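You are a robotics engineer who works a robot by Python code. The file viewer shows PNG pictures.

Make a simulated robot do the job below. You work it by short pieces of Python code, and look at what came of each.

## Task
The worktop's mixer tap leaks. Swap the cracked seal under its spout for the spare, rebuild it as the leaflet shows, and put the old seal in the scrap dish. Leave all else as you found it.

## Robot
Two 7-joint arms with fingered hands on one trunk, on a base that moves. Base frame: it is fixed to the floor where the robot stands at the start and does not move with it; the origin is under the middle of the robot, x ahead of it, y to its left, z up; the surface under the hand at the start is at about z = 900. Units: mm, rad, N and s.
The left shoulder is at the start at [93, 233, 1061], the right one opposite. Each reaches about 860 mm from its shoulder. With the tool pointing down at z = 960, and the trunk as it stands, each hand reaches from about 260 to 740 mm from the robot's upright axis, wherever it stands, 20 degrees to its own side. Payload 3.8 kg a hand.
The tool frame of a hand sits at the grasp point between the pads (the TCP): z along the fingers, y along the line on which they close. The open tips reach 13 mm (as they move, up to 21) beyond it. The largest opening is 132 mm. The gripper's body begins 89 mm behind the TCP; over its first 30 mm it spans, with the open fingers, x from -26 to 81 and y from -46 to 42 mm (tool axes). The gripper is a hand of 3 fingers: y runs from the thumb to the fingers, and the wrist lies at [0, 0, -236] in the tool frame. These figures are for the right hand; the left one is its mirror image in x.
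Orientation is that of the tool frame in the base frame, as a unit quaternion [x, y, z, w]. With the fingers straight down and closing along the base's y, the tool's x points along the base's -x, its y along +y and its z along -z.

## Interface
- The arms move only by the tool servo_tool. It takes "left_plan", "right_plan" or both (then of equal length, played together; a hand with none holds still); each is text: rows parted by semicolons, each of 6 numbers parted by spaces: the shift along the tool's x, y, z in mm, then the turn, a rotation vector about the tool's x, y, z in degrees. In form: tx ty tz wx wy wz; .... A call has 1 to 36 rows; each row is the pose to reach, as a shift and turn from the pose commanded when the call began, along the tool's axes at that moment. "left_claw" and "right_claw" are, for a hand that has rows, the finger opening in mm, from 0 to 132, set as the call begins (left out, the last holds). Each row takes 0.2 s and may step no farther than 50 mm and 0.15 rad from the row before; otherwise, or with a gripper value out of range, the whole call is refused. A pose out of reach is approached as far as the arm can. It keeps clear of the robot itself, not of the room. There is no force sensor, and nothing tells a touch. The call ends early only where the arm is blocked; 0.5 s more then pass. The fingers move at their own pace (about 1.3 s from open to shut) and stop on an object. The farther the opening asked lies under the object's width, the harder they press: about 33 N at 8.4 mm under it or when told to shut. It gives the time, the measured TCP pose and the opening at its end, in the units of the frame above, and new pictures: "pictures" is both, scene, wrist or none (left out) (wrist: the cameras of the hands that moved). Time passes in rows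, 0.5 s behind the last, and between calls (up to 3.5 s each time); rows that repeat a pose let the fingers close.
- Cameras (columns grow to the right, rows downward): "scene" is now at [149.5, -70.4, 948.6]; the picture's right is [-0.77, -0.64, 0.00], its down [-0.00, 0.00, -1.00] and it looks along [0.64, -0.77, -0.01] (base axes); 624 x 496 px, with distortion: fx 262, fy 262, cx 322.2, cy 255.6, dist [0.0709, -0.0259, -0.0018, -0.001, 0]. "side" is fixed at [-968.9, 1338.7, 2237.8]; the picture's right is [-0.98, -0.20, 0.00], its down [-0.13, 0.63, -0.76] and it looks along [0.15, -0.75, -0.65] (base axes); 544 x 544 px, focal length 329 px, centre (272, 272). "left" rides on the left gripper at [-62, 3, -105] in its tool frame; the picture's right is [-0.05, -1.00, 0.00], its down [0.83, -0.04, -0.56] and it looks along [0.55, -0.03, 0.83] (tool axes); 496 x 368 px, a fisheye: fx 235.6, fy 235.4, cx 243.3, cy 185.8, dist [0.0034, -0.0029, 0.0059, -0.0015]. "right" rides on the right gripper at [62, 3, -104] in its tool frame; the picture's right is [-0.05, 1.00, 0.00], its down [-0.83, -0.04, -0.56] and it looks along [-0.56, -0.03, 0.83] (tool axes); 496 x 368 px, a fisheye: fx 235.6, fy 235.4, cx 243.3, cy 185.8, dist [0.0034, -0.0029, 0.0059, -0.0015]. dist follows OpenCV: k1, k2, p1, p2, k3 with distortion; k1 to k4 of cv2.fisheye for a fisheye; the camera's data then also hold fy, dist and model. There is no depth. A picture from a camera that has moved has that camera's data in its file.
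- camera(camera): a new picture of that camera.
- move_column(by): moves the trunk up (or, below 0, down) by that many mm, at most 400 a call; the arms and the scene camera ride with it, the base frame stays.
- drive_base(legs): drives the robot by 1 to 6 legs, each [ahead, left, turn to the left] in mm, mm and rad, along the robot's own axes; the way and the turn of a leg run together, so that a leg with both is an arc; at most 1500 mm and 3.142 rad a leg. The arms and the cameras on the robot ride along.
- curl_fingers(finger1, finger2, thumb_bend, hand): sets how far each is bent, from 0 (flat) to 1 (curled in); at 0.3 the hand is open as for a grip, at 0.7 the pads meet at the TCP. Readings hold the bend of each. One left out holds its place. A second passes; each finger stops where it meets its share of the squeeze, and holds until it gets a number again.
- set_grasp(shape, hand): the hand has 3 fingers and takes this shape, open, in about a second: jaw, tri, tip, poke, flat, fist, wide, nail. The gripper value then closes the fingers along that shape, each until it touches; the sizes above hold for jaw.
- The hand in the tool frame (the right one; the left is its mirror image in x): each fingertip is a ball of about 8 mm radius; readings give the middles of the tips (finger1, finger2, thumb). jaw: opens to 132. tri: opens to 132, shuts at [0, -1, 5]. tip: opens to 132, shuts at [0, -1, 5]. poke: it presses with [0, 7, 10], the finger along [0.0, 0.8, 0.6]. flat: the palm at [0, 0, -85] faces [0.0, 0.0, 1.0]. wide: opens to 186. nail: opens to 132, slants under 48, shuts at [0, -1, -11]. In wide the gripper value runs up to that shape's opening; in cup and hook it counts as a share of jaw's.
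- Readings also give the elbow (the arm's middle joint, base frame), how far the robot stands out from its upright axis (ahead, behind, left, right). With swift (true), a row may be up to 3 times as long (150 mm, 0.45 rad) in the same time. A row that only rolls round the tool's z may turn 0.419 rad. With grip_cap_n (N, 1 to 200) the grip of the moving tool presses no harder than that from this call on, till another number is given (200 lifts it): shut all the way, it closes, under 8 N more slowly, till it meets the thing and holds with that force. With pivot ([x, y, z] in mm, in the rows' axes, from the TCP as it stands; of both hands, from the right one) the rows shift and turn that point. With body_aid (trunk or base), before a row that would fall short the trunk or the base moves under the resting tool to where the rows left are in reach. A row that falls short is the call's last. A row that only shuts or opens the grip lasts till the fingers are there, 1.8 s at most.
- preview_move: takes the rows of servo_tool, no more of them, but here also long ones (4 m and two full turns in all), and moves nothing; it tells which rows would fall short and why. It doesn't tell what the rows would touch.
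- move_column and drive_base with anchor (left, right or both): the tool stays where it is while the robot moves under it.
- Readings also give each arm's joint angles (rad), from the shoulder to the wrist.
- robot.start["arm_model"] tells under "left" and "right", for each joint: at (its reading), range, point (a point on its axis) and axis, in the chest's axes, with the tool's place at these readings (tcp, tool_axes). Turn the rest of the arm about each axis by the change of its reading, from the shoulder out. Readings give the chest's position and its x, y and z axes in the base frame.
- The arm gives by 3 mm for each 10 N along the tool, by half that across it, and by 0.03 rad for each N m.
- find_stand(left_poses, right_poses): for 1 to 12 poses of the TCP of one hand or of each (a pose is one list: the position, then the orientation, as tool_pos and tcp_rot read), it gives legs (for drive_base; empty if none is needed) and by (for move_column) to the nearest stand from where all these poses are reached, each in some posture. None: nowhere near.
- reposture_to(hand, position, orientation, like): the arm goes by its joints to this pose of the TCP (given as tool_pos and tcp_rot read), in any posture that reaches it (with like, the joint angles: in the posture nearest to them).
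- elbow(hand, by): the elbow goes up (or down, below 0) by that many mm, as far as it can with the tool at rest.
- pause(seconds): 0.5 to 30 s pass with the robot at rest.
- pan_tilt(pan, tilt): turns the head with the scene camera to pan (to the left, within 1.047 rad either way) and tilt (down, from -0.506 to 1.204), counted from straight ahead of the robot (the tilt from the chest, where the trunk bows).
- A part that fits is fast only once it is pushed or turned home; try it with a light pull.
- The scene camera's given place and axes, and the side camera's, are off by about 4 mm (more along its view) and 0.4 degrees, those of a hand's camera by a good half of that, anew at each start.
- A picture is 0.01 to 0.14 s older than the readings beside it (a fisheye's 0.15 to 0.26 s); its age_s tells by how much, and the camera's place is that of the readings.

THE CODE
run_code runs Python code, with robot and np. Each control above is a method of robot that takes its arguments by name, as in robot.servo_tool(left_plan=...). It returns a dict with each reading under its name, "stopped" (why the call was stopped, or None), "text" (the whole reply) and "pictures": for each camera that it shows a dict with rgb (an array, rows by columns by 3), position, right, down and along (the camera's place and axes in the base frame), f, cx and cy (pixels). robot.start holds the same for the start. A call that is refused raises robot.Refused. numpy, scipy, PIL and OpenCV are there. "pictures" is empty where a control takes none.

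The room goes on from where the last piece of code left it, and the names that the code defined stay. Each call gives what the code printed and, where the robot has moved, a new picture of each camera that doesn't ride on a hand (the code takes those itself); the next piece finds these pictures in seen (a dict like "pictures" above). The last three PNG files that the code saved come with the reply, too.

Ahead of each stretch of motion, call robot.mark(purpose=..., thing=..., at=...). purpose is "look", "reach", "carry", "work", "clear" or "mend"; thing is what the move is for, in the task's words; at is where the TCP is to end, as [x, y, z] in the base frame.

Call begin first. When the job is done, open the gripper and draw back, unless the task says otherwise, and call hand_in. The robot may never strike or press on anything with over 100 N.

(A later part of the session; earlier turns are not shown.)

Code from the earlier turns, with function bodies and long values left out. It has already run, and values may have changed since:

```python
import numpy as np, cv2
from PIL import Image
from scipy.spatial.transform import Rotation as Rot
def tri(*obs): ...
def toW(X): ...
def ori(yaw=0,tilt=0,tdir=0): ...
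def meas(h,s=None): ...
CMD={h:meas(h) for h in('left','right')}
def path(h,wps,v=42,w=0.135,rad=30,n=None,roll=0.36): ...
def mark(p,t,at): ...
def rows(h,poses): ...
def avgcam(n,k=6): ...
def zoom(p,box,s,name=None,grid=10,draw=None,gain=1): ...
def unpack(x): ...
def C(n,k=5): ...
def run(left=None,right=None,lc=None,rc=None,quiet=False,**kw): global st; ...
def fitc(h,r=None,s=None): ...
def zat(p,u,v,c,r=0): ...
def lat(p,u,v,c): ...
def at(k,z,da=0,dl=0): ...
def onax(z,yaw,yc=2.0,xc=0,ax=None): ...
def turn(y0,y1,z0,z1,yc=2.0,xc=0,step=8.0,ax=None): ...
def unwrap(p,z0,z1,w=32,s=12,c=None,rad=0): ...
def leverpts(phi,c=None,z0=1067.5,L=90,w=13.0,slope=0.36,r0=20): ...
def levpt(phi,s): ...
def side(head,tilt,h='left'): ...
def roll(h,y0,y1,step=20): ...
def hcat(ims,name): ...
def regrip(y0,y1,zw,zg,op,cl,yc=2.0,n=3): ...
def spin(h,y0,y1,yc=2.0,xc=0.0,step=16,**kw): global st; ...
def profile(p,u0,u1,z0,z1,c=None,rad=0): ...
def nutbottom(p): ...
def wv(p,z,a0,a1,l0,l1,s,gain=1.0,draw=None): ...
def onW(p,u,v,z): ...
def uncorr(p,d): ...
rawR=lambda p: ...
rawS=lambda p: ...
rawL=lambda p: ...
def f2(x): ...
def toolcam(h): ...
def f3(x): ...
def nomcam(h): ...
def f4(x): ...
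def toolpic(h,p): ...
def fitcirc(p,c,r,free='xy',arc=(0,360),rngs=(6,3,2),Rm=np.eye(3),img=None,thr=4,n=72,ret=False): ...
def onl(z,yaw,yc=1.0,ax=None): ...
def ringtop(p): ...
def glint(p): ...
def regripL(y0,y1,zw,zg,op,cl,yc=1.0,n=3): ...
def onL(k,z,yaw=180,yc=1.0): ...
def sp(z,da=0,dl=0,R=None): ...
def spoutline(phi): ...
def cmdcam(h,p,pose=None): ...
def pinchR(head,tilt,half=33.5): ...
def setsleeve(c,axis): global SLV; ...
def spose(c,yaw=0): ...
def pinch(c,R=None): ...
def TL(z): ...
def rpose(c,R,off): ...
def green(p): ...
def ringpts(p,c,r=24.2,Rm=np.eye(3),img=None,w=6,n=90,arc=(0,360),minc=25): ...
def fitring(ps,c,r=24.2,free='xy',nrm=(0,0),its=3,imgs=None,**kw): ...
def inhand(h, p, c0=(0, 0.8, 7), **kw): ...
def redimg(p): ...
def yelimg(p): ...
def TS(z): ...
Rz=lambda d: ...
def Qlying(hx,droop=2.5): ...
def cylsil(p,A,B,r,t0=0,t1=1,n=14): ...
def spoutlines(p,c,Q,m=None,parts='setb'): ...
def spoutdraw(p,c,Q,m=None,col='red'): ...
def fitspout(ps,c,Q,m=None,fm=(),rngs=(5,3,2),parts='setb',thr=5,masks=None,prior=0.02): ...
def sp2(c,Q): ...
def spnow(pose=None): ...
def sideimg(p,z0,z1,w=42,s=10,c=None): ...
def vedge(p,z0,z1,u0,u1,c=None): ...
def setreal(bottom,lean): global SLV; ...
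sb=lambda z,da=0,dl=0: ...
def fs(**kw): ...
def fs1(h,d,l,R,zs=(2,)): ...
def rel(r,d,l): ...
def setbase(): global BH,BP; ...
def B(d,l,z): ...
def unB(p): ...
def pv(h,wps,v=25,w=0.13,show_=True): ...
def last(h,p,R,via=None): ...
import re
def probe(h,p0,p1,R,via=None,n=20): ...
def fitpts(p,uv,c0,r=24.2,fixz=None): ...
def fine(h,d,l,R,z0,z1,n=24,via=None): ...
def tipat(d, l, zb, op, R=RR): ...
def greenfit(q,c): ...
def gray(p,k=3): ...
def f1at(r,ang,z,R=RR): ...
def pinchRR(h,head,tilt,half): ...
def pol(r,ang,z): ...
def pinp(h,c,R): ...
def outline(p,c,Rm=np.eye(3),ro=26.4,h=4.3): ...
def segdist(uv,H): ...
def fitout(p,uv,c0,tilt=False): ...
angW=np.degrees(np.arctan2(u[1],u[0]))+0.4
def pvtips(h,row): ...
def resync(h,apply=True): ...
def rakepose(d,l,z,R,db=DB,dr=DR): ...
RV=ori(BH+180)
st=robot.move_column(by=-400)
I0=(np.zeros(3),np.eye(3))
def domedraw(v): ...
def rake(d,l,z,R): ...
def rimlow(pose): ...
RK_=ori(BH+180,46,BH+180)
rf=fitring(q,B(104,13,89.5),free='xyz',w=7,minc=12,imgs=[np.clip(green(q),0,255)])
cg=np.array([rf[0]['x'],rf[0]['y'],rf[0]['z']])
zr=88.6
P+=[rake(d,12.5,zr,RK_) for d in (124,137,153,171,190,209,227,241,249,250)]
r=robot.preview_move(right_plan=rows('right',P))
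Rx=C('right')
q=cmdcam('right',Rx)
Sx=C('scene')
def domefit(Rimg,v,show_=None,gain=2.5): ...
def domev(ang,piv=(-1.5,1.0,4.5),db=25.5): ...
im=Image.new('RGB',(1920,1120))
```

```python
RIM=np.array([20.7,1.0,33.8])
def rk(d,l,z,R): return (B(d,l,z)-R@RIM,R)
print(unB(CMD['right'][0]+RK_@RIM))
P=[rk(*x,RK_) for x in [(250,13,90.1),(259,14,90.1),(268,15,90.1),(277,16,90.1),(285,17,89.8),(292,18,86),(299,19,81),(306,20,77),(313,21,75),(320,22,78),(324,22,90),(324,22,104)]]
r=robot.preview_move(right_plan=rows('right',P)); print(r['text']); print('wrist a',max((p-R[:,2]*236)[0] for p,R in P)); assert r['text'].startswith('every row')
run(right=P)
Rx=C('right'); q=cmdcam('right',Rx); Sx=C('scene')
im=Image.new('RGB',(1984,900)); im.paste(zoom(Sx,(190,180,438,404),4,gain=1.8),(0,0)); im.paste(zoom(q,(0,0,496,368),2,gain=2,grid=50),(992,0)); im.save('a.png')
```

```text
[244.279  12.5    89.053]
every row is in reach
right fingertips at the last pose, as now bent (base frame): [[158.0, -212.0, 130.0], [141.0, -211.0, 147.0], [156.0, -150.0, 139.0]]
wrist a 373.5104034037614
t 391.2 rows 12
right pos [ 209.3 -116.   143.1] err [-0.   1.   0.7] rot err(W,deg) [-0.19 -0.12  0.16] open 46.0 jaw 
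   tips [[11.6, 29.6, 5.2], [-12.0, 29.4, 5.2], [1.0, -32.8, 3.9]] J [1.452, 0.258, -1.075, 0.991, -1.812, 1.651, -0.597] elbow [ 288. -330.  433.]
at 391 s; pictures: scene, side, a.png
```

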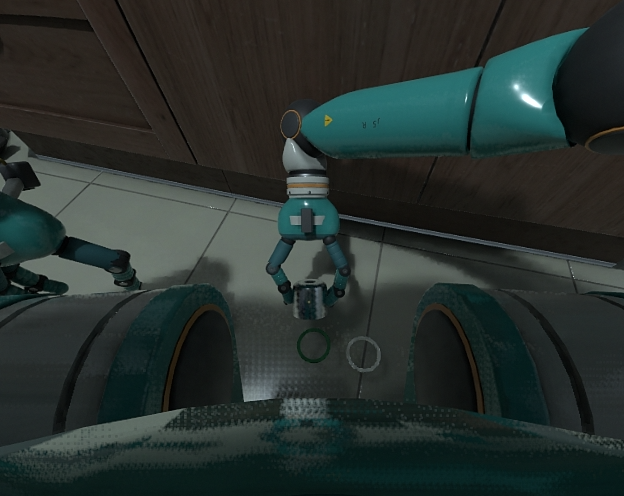

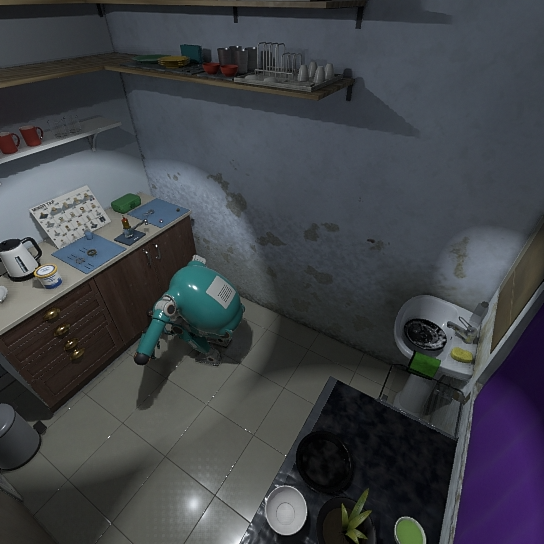

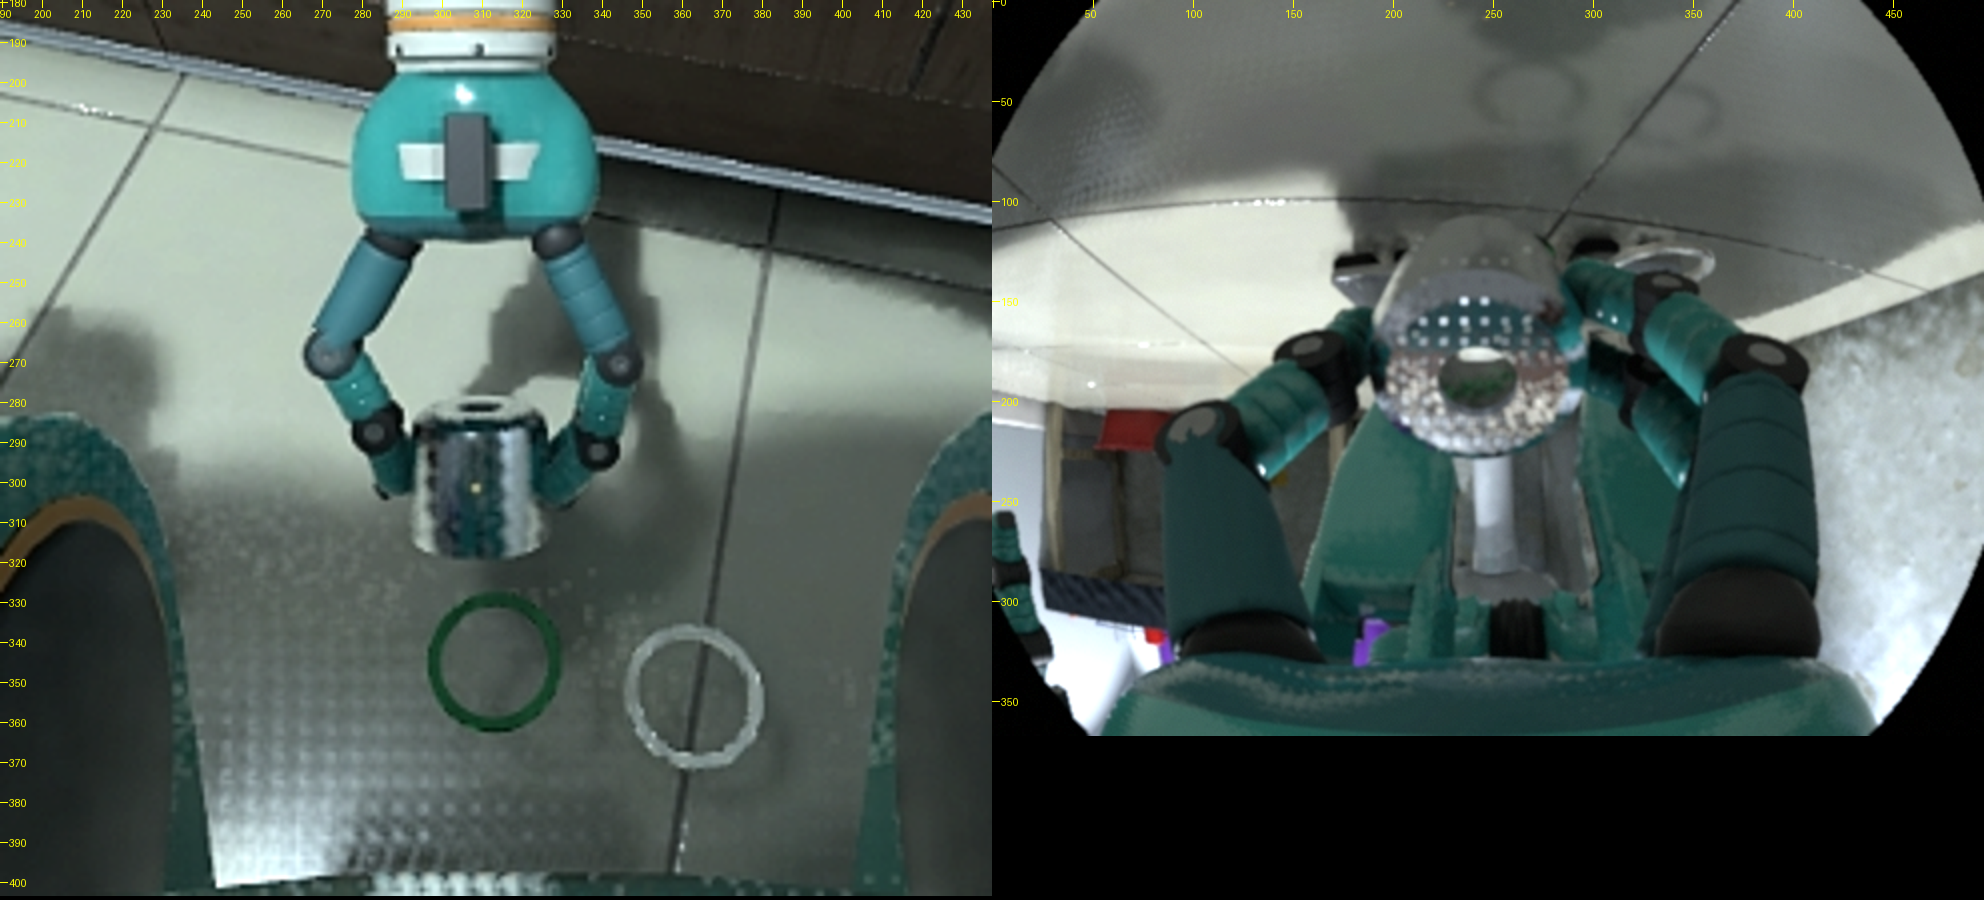

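```python
g_=unB(onW(Sx,312.7,344.8,91)); w_=unB(onW(Sx,362.9,353.6,91))
print(g_,np.hypot(*g_[:2]),np.degrees(np.arctan2(g_[1],g_[0])),w_,np.hypot(*w_[:2]),np.degrees(np.arctan2(w_[1],w_[0])))
print(domefit(Rx,domev(-9)))
def rkp(r_,ang,z,R): return rk(r_*np.cos(np.radians(ang)),r_*np.sin(np.radians(ang)),z,R)
RK3=ori(BH+180,36,BH+180); ag=np.degrees(np.arctan2(g_[1],g_[0]))
Pg=path('right',[rkp(300,ag,108,RK3),rkp(236,ag,104,RK3)],v=30,rad=10)+[rkp(*x,RK3) for x in[(230,ag,96),(230,ag,91),(234,ag,90.1),(241,ag,90.1),(249,ag,90.1),(257,ag,90.1),(265,ag,90.1),(273,ag,90.1),(280,ag,91),(284,ag,98)]]
RK4=ori(BH+174,36,BH+174)
Pw=[rkp(275,0,108,RK4),rkp(250,-6,108,RK4),rkp(230,-11.5,104,RK4)]+[rkp(*x,RK4) for x in[(224,angW,96),(224,angW,91),(228,angW,90.1),(235,angW,90.1),(243,angW,90.1),(252,angW,90.1),(261,angW,90.1),(271,angW,90.1),(280,angW,91),(288,angW,100)]]
print(robot.preview_move(right_plan=rows('right',Pg+Pw))['text'],len(Pg))
```

```text
[272.611  16.461  91.   ] 273.10706148505284 3.4553819241556885 [259.512 -61.883  91.   ] 266.78858541849775 -13.412135798087888
[(array([ -0.38,   0.27, -19.31]), 8.8, 67, 0.17), (array([ -0.47,  -0.17, -19.21]), 19.9, 57, 0.76)]
every row is in reach
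right fingertips at the last pose, as now bent (base frame): [[98.0, -295.0, 128.0], [79.0, -291.0, 142.0], [101.0, -232.0, 136.0]] 15
at 391 s; pictures: scene, side
```

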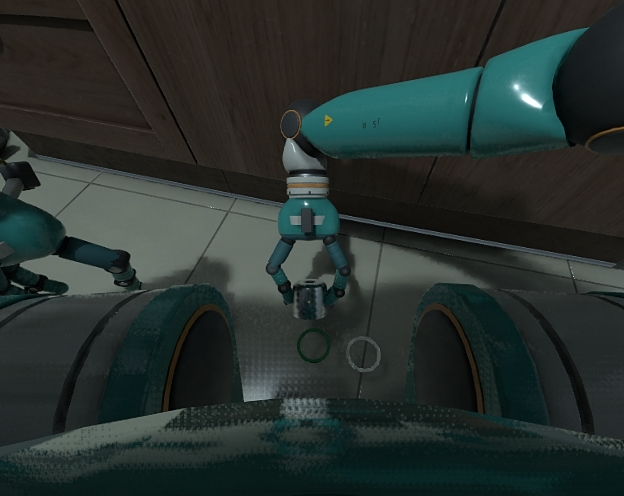

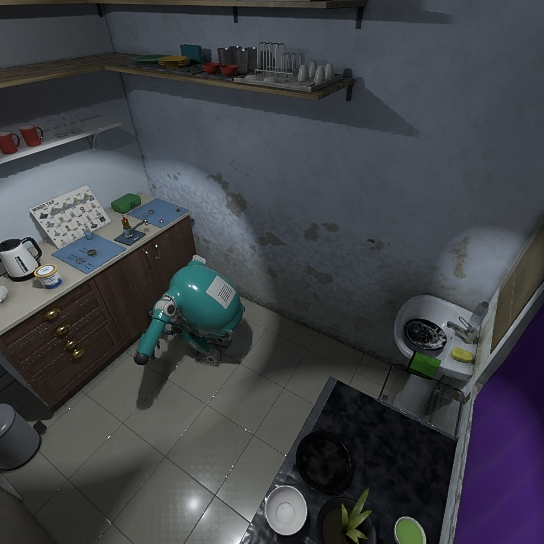

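```python
RIM=np.array([22.9,1.0,32.0])
Pg=path('right',[rkp(300,ag,108,RK3),rkp(236,ag,104,RK3)],v=30,rad=10)+[rkp(*x,RK3) for x in[(230,ag,96),(230,ag,91),(234,ag,89.9),(241,ag,89.9),(249,ag,89.9),(257,ag,89.9),(265,ag,89.9),(273,ag,89.9),(280,ag,91),(283,ag,98),(280,2,106)]]
r=robot.preview_move(right_plan=rows('right',Pg)); assert r['text'].startswith('every row')
mark('mend','green ring',Pg[-1][0])
run(right=Pg)
Rx=C('right'); q=cmdcam('right',Rx); Sx=C('scene')
im=Image.new('RGB',(1984,900)); im.paste(zoom(Sx,(190,180,438,404),4,gain=1.8),(0,0)); im.paste(zoom(q,(0,0,496,368),2,gain=2,grid=50),(992,0)); im.save('a.png')
```

```text
t 394.8 rows 16
right pos [ 161.4 -142.9  144.6] err [ 1.1 -0.5 -0.7] rot err(W,deg) [-0.05  0.17  0.12] open 46.0 jaw 
   tips [[11.6, 29.6, 5.2], [-12.0, 29.4, 5.2], [1.0, -32.8, 3.9]] J [1.33, 0.41, -1.168, 1.452, -1.963, 1.557, -0.314] elbow [ 286. -395.  418.]
at 395 s; pictures: scene, side, a.png
```

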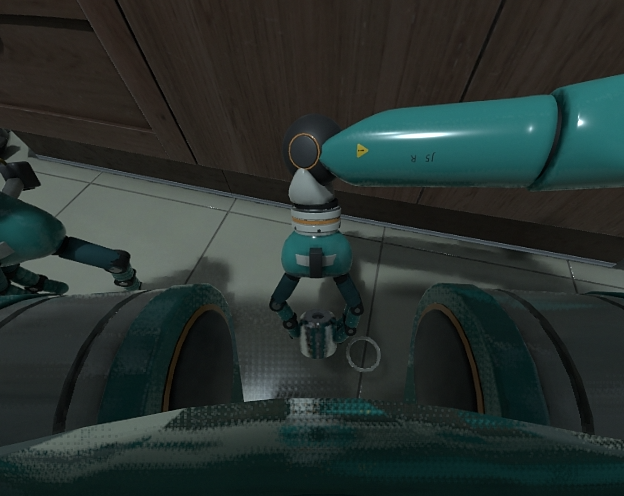

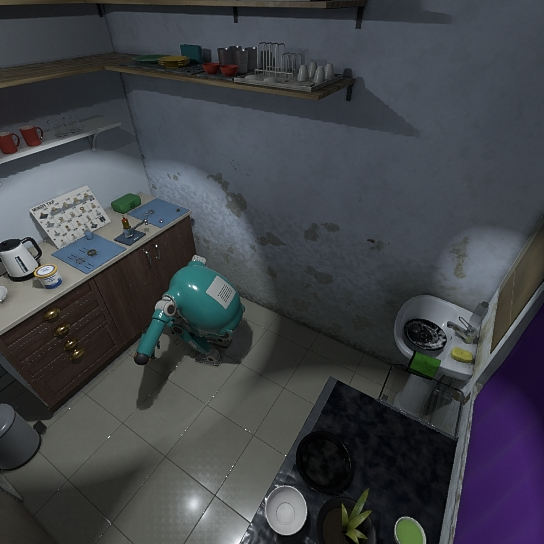

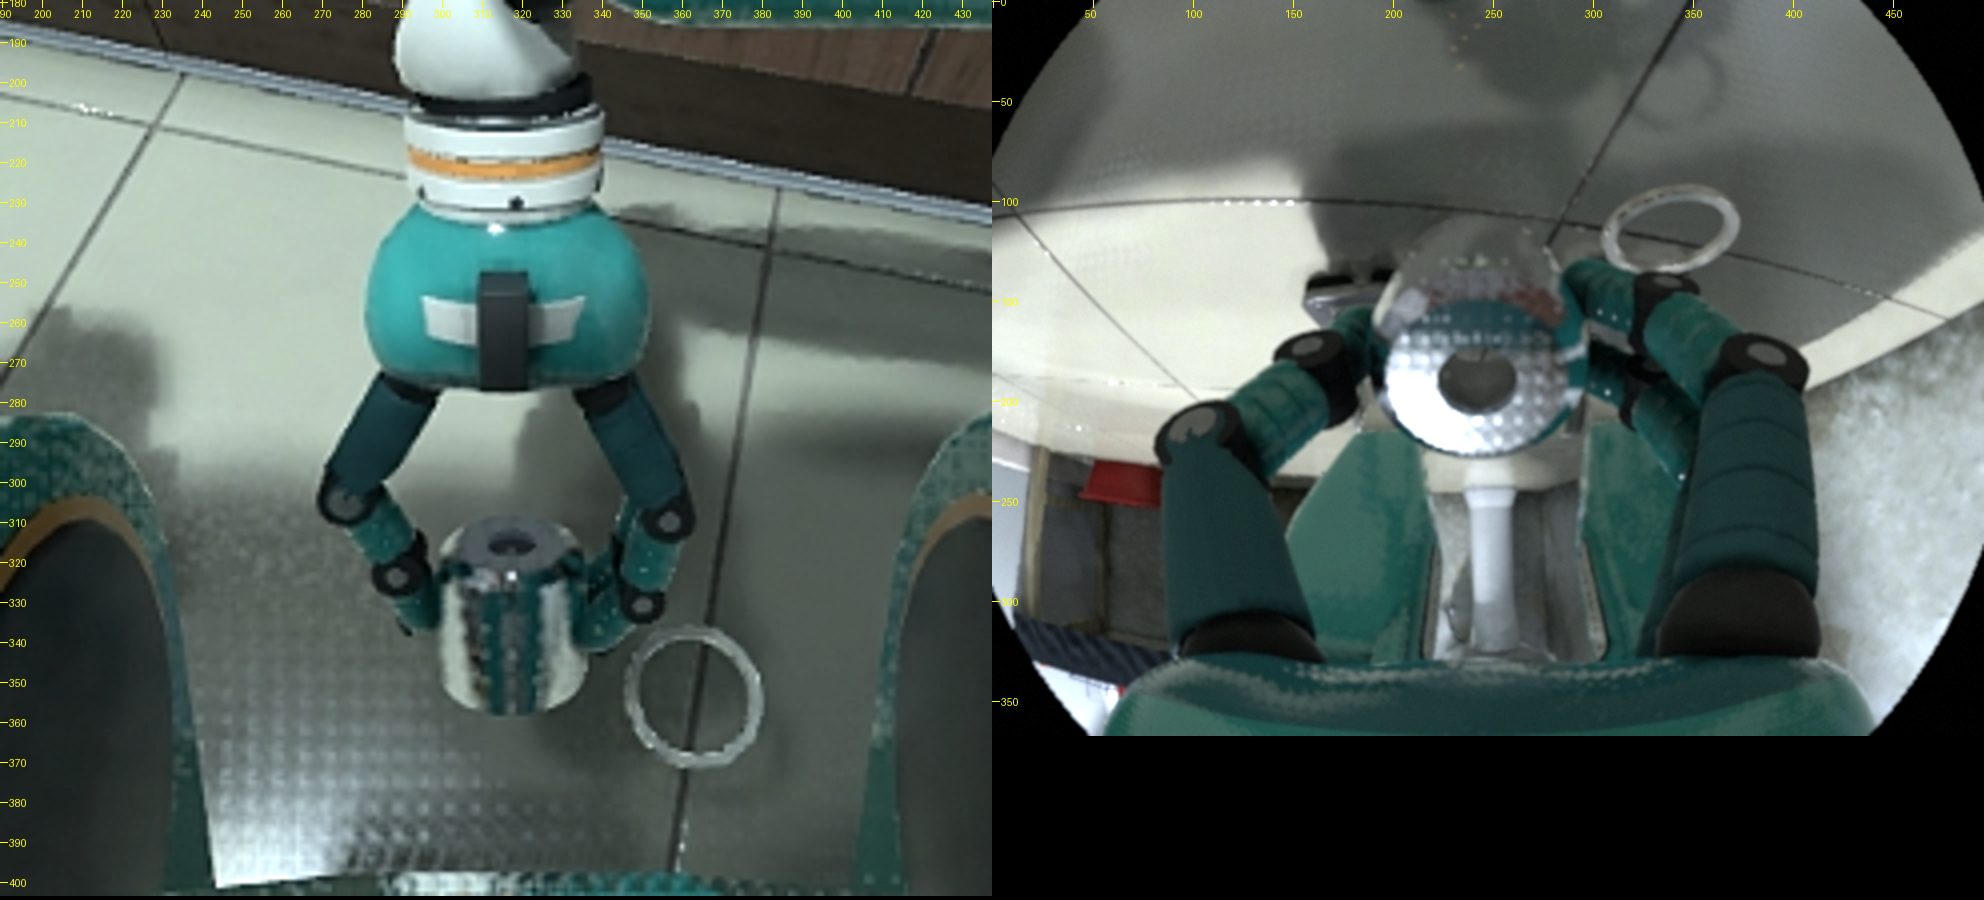

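```python
Lx=C('left')
im=Image.new('RGB',(1984,1104)); im.paste(zoom(Lx,(0,0,496,368),3,grid=50,gain=1.8),(0,0)); sd=avgcam('side',4); im.paste(zoom(sd,(110,280,234,420),4,grid=20,gain=2),(1488,0)); im.save('a.png')
```

```text
at 395 s; pictures: a.png
```

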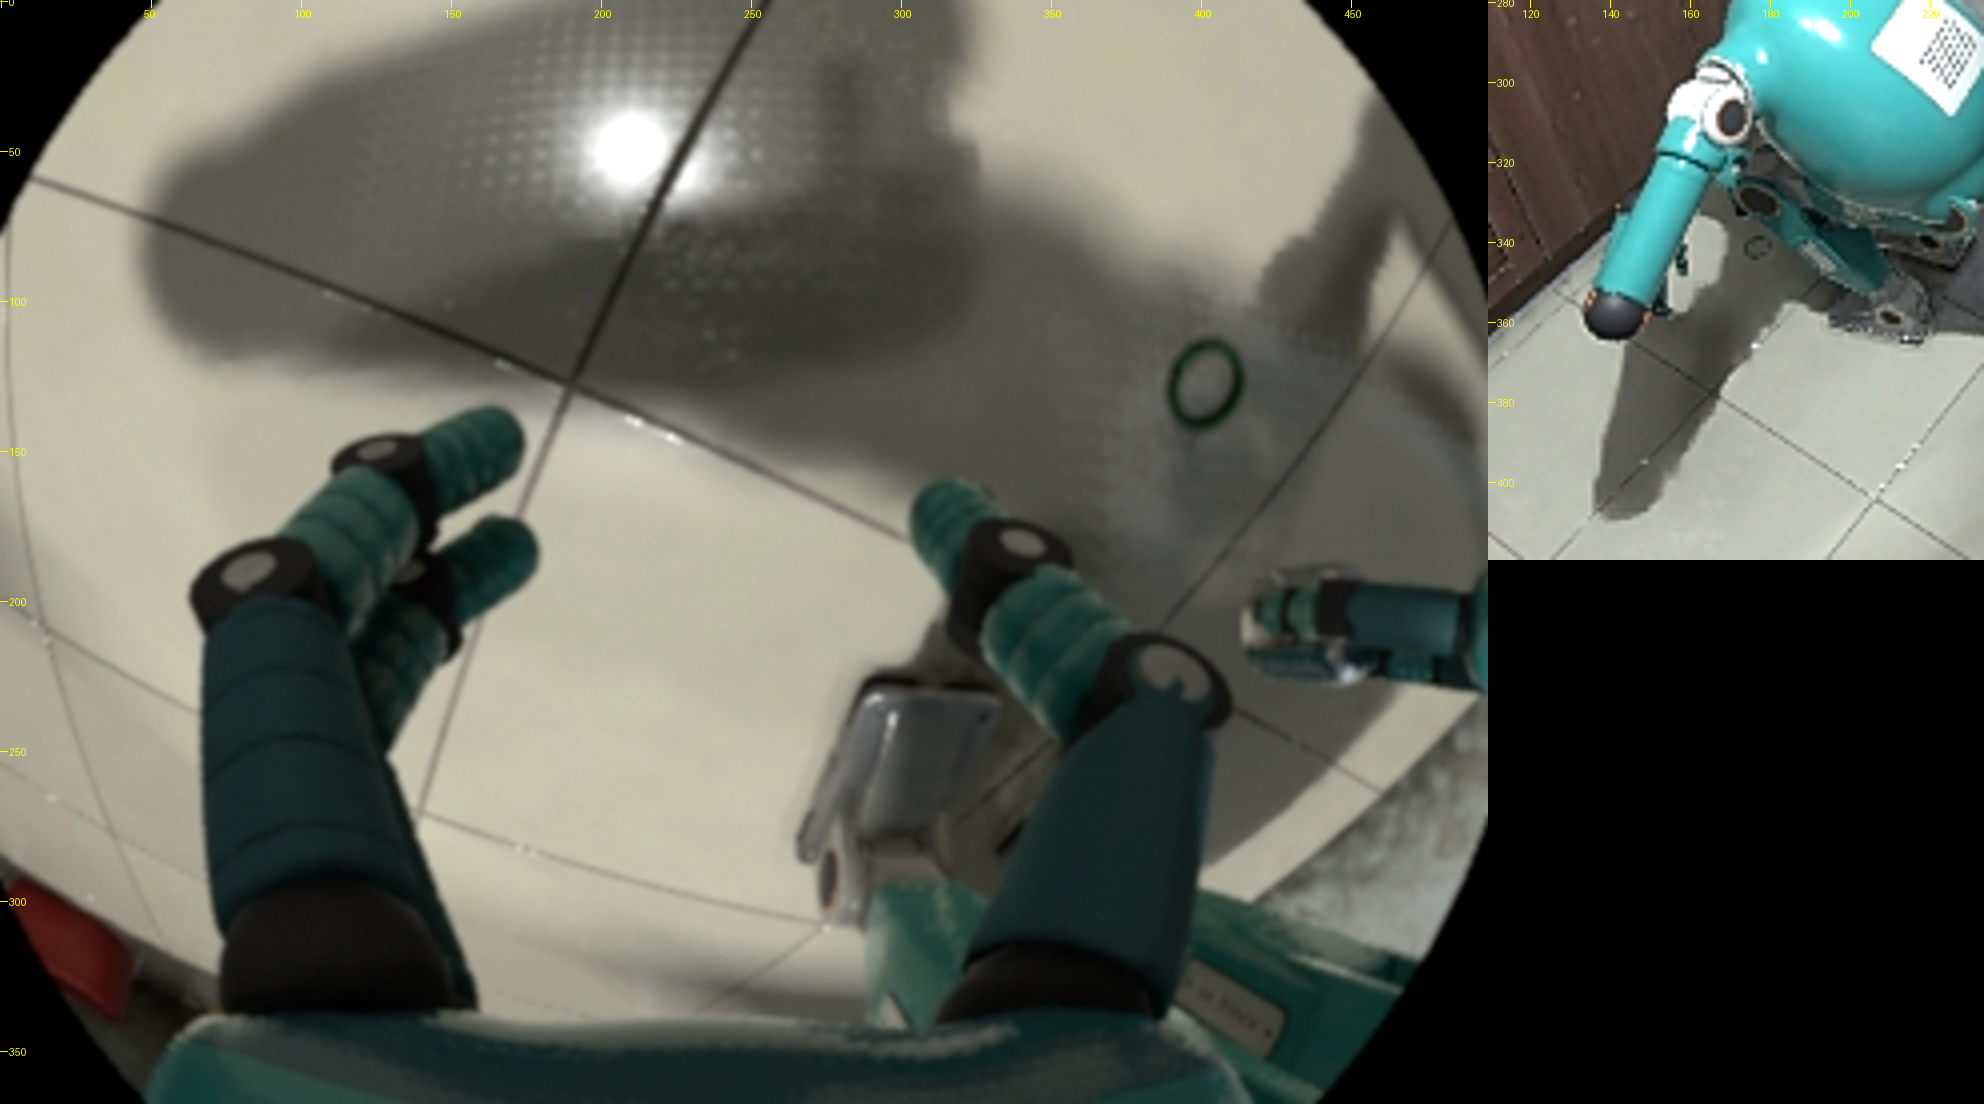

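```python
print(unB(onW(Lx,401,127.5,2.2)))
Pw=[rkp(258,-3,108,RK4),rkp(238,-9,107,RK4),rkp(226,-12.5,103,RK4)]+[rkp(*x,RK4) for x in[(224,angW,96),(224,angW,91),(228,angW,90.1),(235,angW,90.1),(243,angW,90.1),(252,angW,90.1),(261,angW,90.1),(271,angW,90.1),(280,angW,91),(288,angW,100)]]
sv=CMD['right']; CMD['right']=Pw[-1]; P2=path('right',[(B(385,-120,175),ori(BH+178,12,BH+178)),(B(372,-250,215),RV)],v=40,rad=50); CMD['right']=sv
r=robot.preview_move(right_plan=rows('right',Pw+P2)); print(r['text']); assert r['text'].startswith('every row')
print('max wrist a',max((p-R[:,2]*236)[0] for p,R in Pw+P2),'max cam a',max((p+R@[85,0,-104])[0] for p,R in Pw+P2))
```

```text
[336.799  25.484   2.2  ]
every row is in reach
right fingertips at the last pose, as now bent (base frame): [[176.0, -488.0, 210.0], [152.0, -486.0, 210.0], [170.0, -426.0, 211.0]]
max wrist a 336.1907492599378 max cam a 397.7962336589177
at 395 s; pictures: scene, side
```

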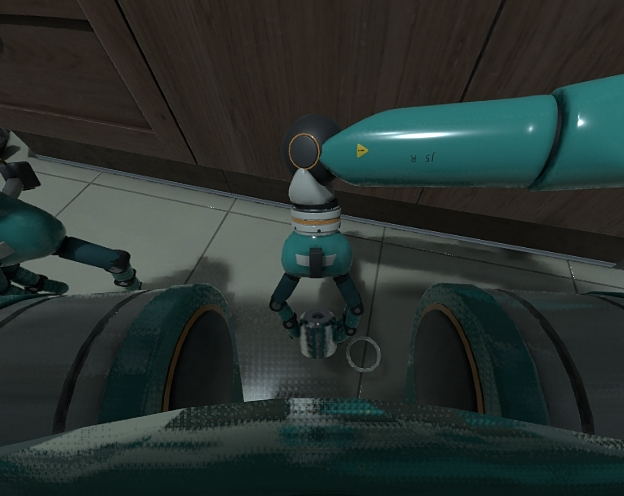

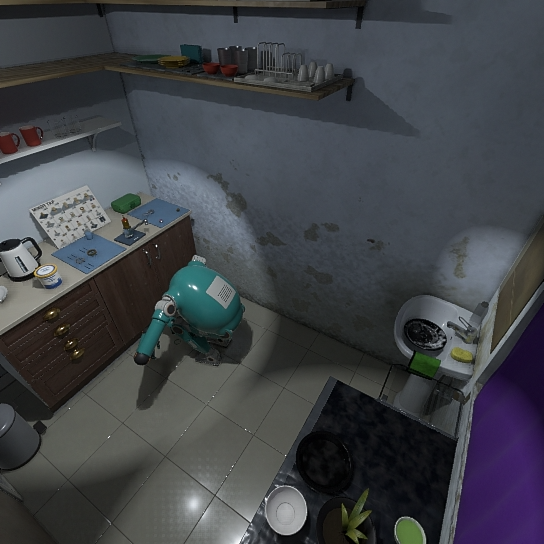

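```python
Pw2=Pw+[rkp(300,angW,114,RK4)]
mark('mend','white ring',Pw2[-1][0])
run(right=Pw2)
Lx=C('left'); Sx=C('scene')
im=Image.new('RGB',(1984,900)); im.paste(zoom(Sx,(190,180,438,404),4,gain=1.8),(0,0)); im.paste(zoom(Lx,(248,40,496,264),4,gain=2,grid=20),(992,0)); im.save('a.png')
```

```text
t 398.2 rows 14
right pos [ 192.6 -213.2  153.5] err [0.6 1.2 0.2] rot err(W,deg) [-0.    0.07 -0.16] open 45.6 jaw 
   tips [[11.6, 29.6, 5.2], [-11.8, 31.6, 4.9], [1.0, -32.8, 3.9]] J [1.237, 0.653, -1.087, 1.649, -1.92, 1.527, -0.304] elbow [ 291. -476.  430.]
at 398 s; pictures: scene, side, a.png
```

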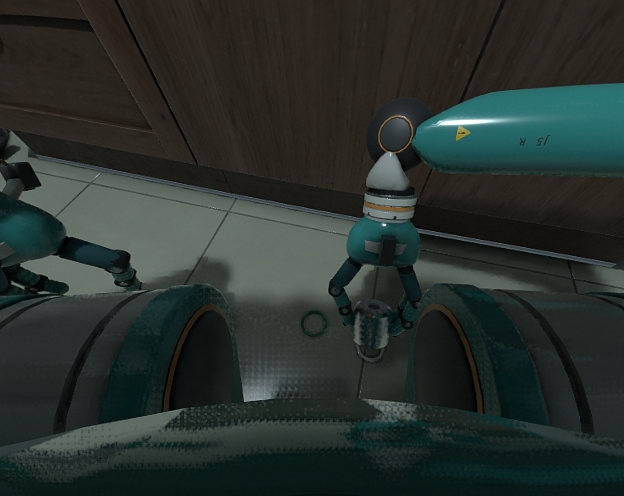

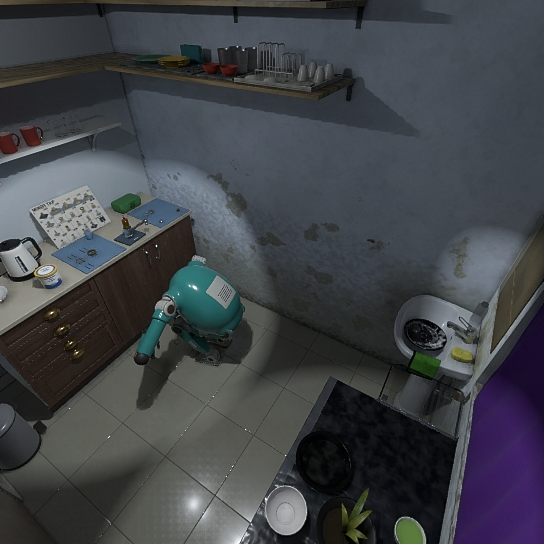

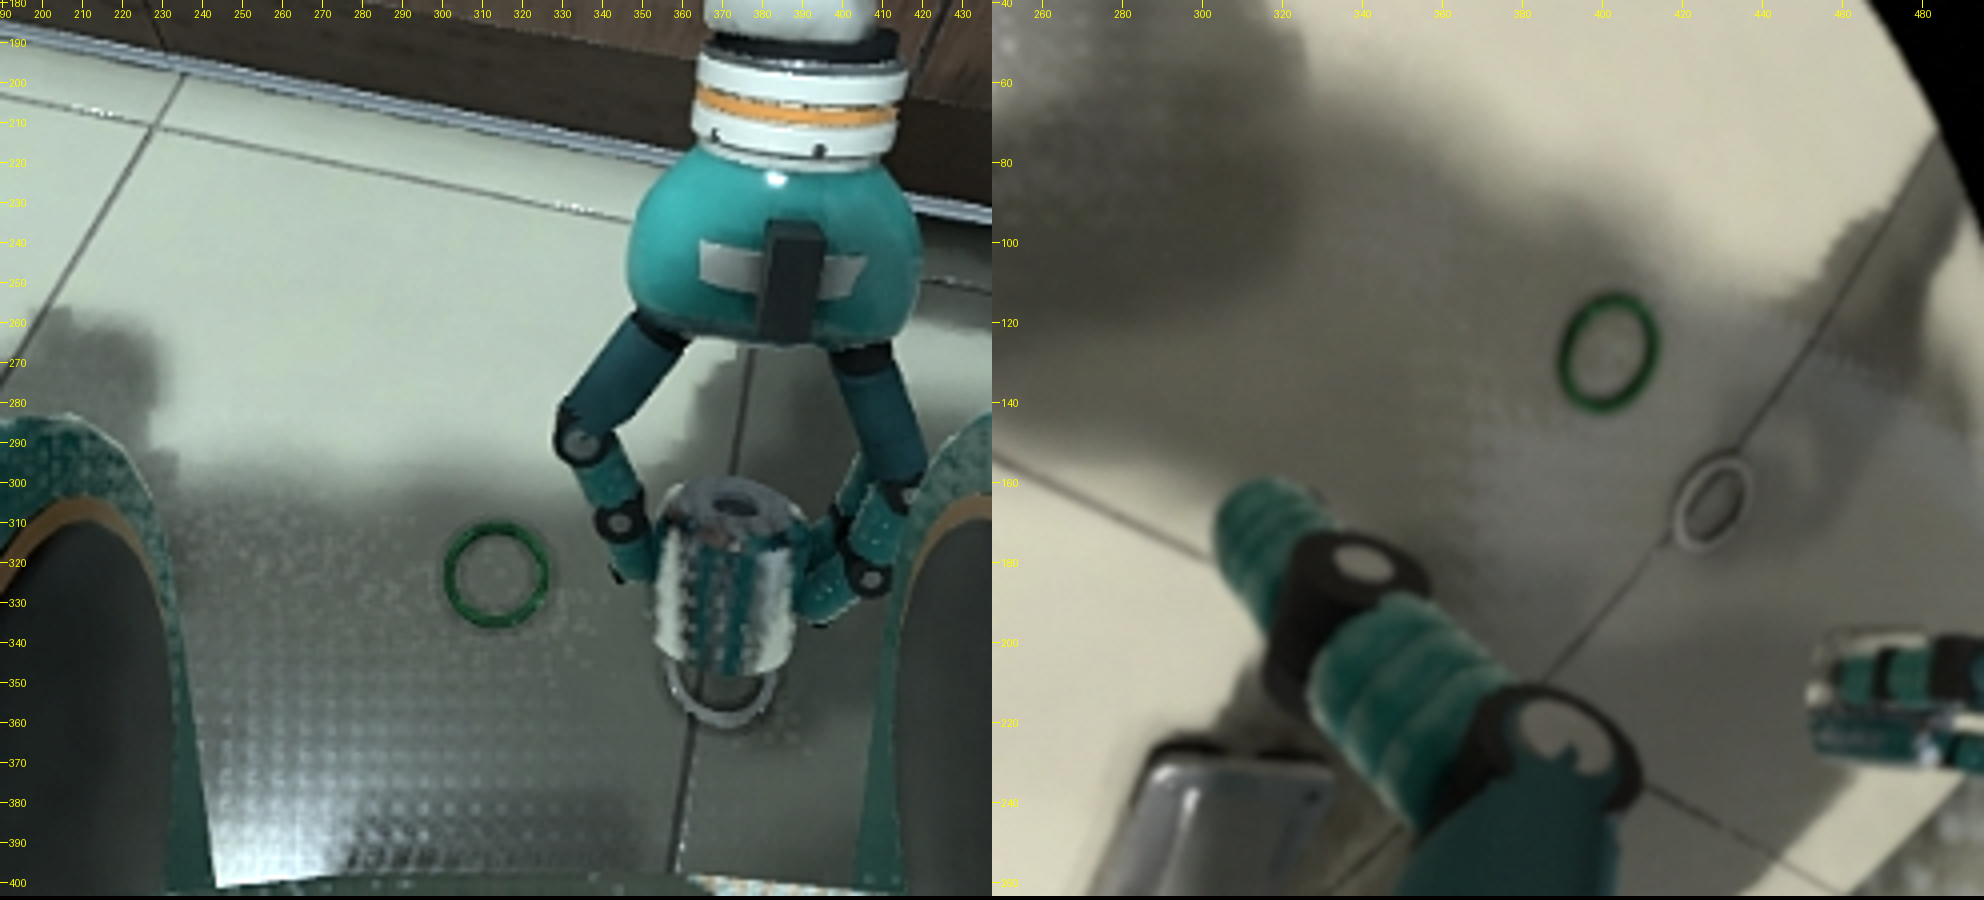

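```python
GF=onW(Lx,401.5,127.3,2.2); WF=onW(Lx,427.5,164.5,2.2)
print(unB(GF),unB(onW(Sx,313.2,323.2,2.2)),unB(WF),unB(onW(Sx,369.5,347.8,2.2)))
print(toW(tri([(Lx,427.5,164.5),(Sx,369.5,347.8)])[0]) if 0 else '')
# top-down reach of the left hand at the floor, for several relative places and yaws
for d,l in [(337,25),(360,25),(380,25),(400,25),(360,-60),(380,-60),(400,-60),(420,-60),(380,0),(400,0)]:
    o=[]
    for yw in (BH,BH-30,BH-60,BH+30):
        r,_=pv('left',[(B(d+20,max(l,60)+60,170),ori(yw)),(B(d,l,70),ori(yw)),(B(d,l,14),ori(yw))],v=45); t_=r['text'].split('\n')[0]
        m=re.search(r'\(row (\d+): ([^;]*); short by ([\d.]+)',t_); o.append('ok' if not m else m.group(1)+m.group(2)[8:30]+m.group(3))
    print(d,l,o)
```

```text
[337.445  25.199   2.2  ] [335.992  19.923   2.2  ] [293.22  -82.349   2.2  ] [288.87 -88.01   2.2 ]

337 25 ['ok', 'ok', "14would meet the robot's18.0", 'ok']
360 25 ['ok', 'ok', 'ok', 'ok']
380 25 ['ok', 'ok', 'ok', 'ok']
400 25 ['ok', 'ok', 'ok', 'ok']
360 -60 ['9would meet the other a42.0', '10would meet the other a5.0', '15would meet the other a43.0', '9would meet the other a42.0']
380 -60 ['9would meet the other a10.0', '10would meet the other a11.0', '14would meet the other a8.0', '9would meet the other a10.0']
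400 -60 ['9would meet the other a13.0', '10would meet the other a16.0', '14would meet the other a13.0', '9would meet the other a14.0']
420 -60 ['9would meet the other a11.0', '10would meet the other a15.0', '14would meet the other a12.0', '9would meet the other a11.0']
380 0 ['10would meet the other a35.0', '11would meet the other a36.0', '15would meet the other a30.0', '10would meet the other a35.0']
400 0 ['10would meet the other a5.0', '11would meet the other a10.0', '16would meet the other a6.0', '10would meet the other a5.0']
at 398 s; pictures: scene, side
```

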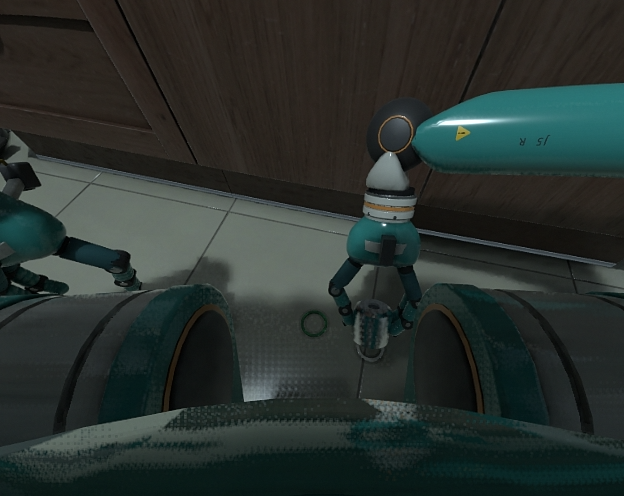

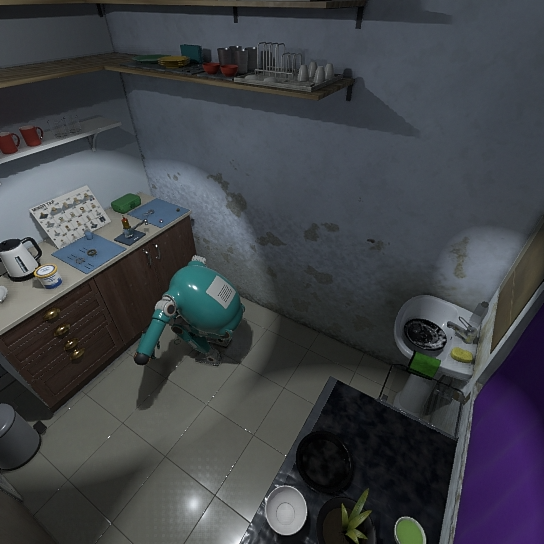

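```python
P2=path('right',[(B(385,-130,180),ori(BH+178,10,BH+178)),(B(365,-230,205),RV),(B(320,-300,215),RV)],v=42,rad=50)
r=robot.preview_move(right_plan=rows('right',P2)); print(r['text']); assert r['text'].startswith('every row')
print('max cam a',max((p+R@[85,0,-104])[0] for p,R in P2))
mark('clear','dome, used as a rake',P2[-1][0])
run(right=P2); print(st['stands out'])
for d,l in [(337,49),(350,-60),(365,-60),(380,-60),(400,-60),(420,-60),(400,49),(420,49)]:
    o=[]
    for yw in (BH,BH-30,BH-60,BH+30):
        r,_=pv('left',[(B(max(d,370)+10,max(l,60)+60,170),ori(yw)),(B(d,l,70),ori(yw)),(B(d,l,14),ori(yw))],v=45); t_=r['text'].split('\n')[0]
        m=re.search(r'\(row (\d+): ([^;]*); short by ([\d.]+)',t_); o.append('ok' if not m else m.group(1)+m.group(2)[8:30]+m.group(3))
    print(d,l,o)
```

```text
every row is in reach
right fingertips at the last pose, as now bent (base frame): [[119.0, -533.0, 210.0], [95.0, -532.0, 210.0], [113.0, -470.0, 211.0]]
max cam a 392.1645006216549
t 400.5 rows 9
right pos [ 278.8 -432.2  213.5] err [ 1.2  0.7 -1.5] rot err(W,deg) [ 0.36 -0.01  0.17] open 45.6 jaw 
   tips [[11.6, 29.6, 5.2], [-11.8, 31.6, 4.9], [1.0, -32.8, 3.9]] J [0.885, 1.504, -1.021, 2.342, -2.478, 1.07, -0.227] elbow [ 271. -685.  611.]
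[411.0, 294.0, 604.0, 611.0]
337 49 ['ok', 'ok', "14would meet the robot's14.0", 'ok']
350 -60 ['ok', 'ok', 'ok', 'ok']
365 -60 ['ok', 'ok', 'ok', 'ok']
380 -60 ['ok', 'ok', 'ok', 'ok']
400 -60 ['ok', 'ok', 'ok', 'ok']
420 -60 ['ok', 'ok', 'ok', 'ok']
400 49 ['ok', 'ok', 'ok', 'ok']
420 49 ['ok', 'ok', 'ok', 'ok']
at 400 s; pictures: scene, side
```

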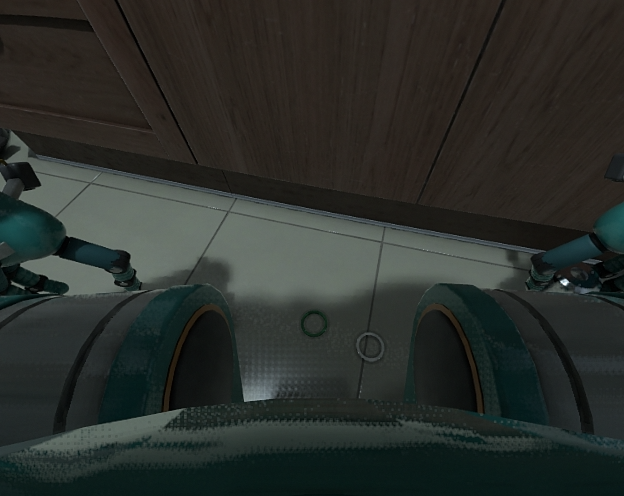

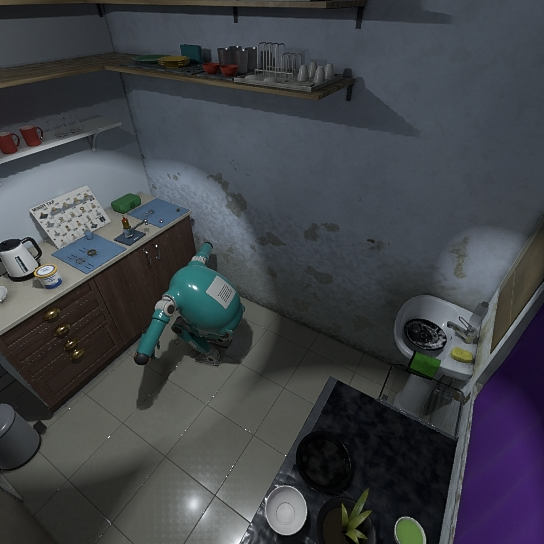

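```python
mark('mend','green ring',GF+[0,24,10])
st=robot.drive_base(legs=[[-65,0,0]]); print(st['stopped'],st['robot x, y, heading']); setbase()
st=robot.set_grasp(shape='nail',hand='left'); print(st['text'])
for h in('left','right'): CMD[h]=meas(h); resync(h)
Lx=C('left'); Sx=C('scene')
im=Image.new('RGB',(1984,900)); im.paste(zoom(Sx,(190,180,438,404),4,gain=1.8),(0,0)); im.paste(zoom(Lx,(0,0,496,368),2,gain=2,grid=50),(992,0)); im.save('a.png')
```

```text
None [-244.7, -164.5, -0.098]
t: 402.5
left_tool_pos: [97.4, 90.8, 215.0]
left_tcp_rot: [-0.038, 0.999, 0.0, -0.002]
left_opening: 131.7
left_shape: nail
left_bend: [0.3, 0.3, 0.31]
left_fingertips: [[-11.9, 73.7, 4.3], [12.9, 72.5, 5.1], [0.5, -74.7, 5.3]]
left_joint angles: [0.508, 1.246, -0.531, 2.349, -2.498, 1.318, -0.297]
left_elbow: [-19.9, 348.8, 551.7]
right_tool_pos: [47.2, -495.4, 213.0]
right_tcp_rot: [0.999, -0.049, 0.0, -0.002]
right_opening: 45.6
right_shape: jaw
right_bend: [0.57, 0.56, 0.56]
right_fingertips: [[11.6, 29.6, 5.2], [-11.8, 31.6, 4.9], [1.0, -32.8, 3.9]]
right_joint angles: [0.887, 1.503, -1.023, 2.34, -2.477, 1.073, -0.229]
right_elbow: [-49.1, -727.9, 612.2]
trunk travel left (down, up): [-3.0, 478.0]
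robot x, y, heading: [-244.9, -164.5, -0.098]
stands out: [411.0, 294.0, 604.0, 611.0]
chest position: [-114.8, -178.5, 711.6]
chest axes: [[0.6709, -0.0649, -0.7387], [0.0964, 0.9953, 0.0], [0.7353, -0.0712, 0.674]]
head pan, tilt: [-0.002, 1.0]
left 14 resid 0.33 dp [ 0.06  0.27 -0.83] drot [-0.08 -0.07  0.  ]
right 14 resid 0.39 dp [ 0.37 -0.04  0.75] drot [-0.02  0.07  0.03]
at 402 s; pictures: scene, side, a.png
```

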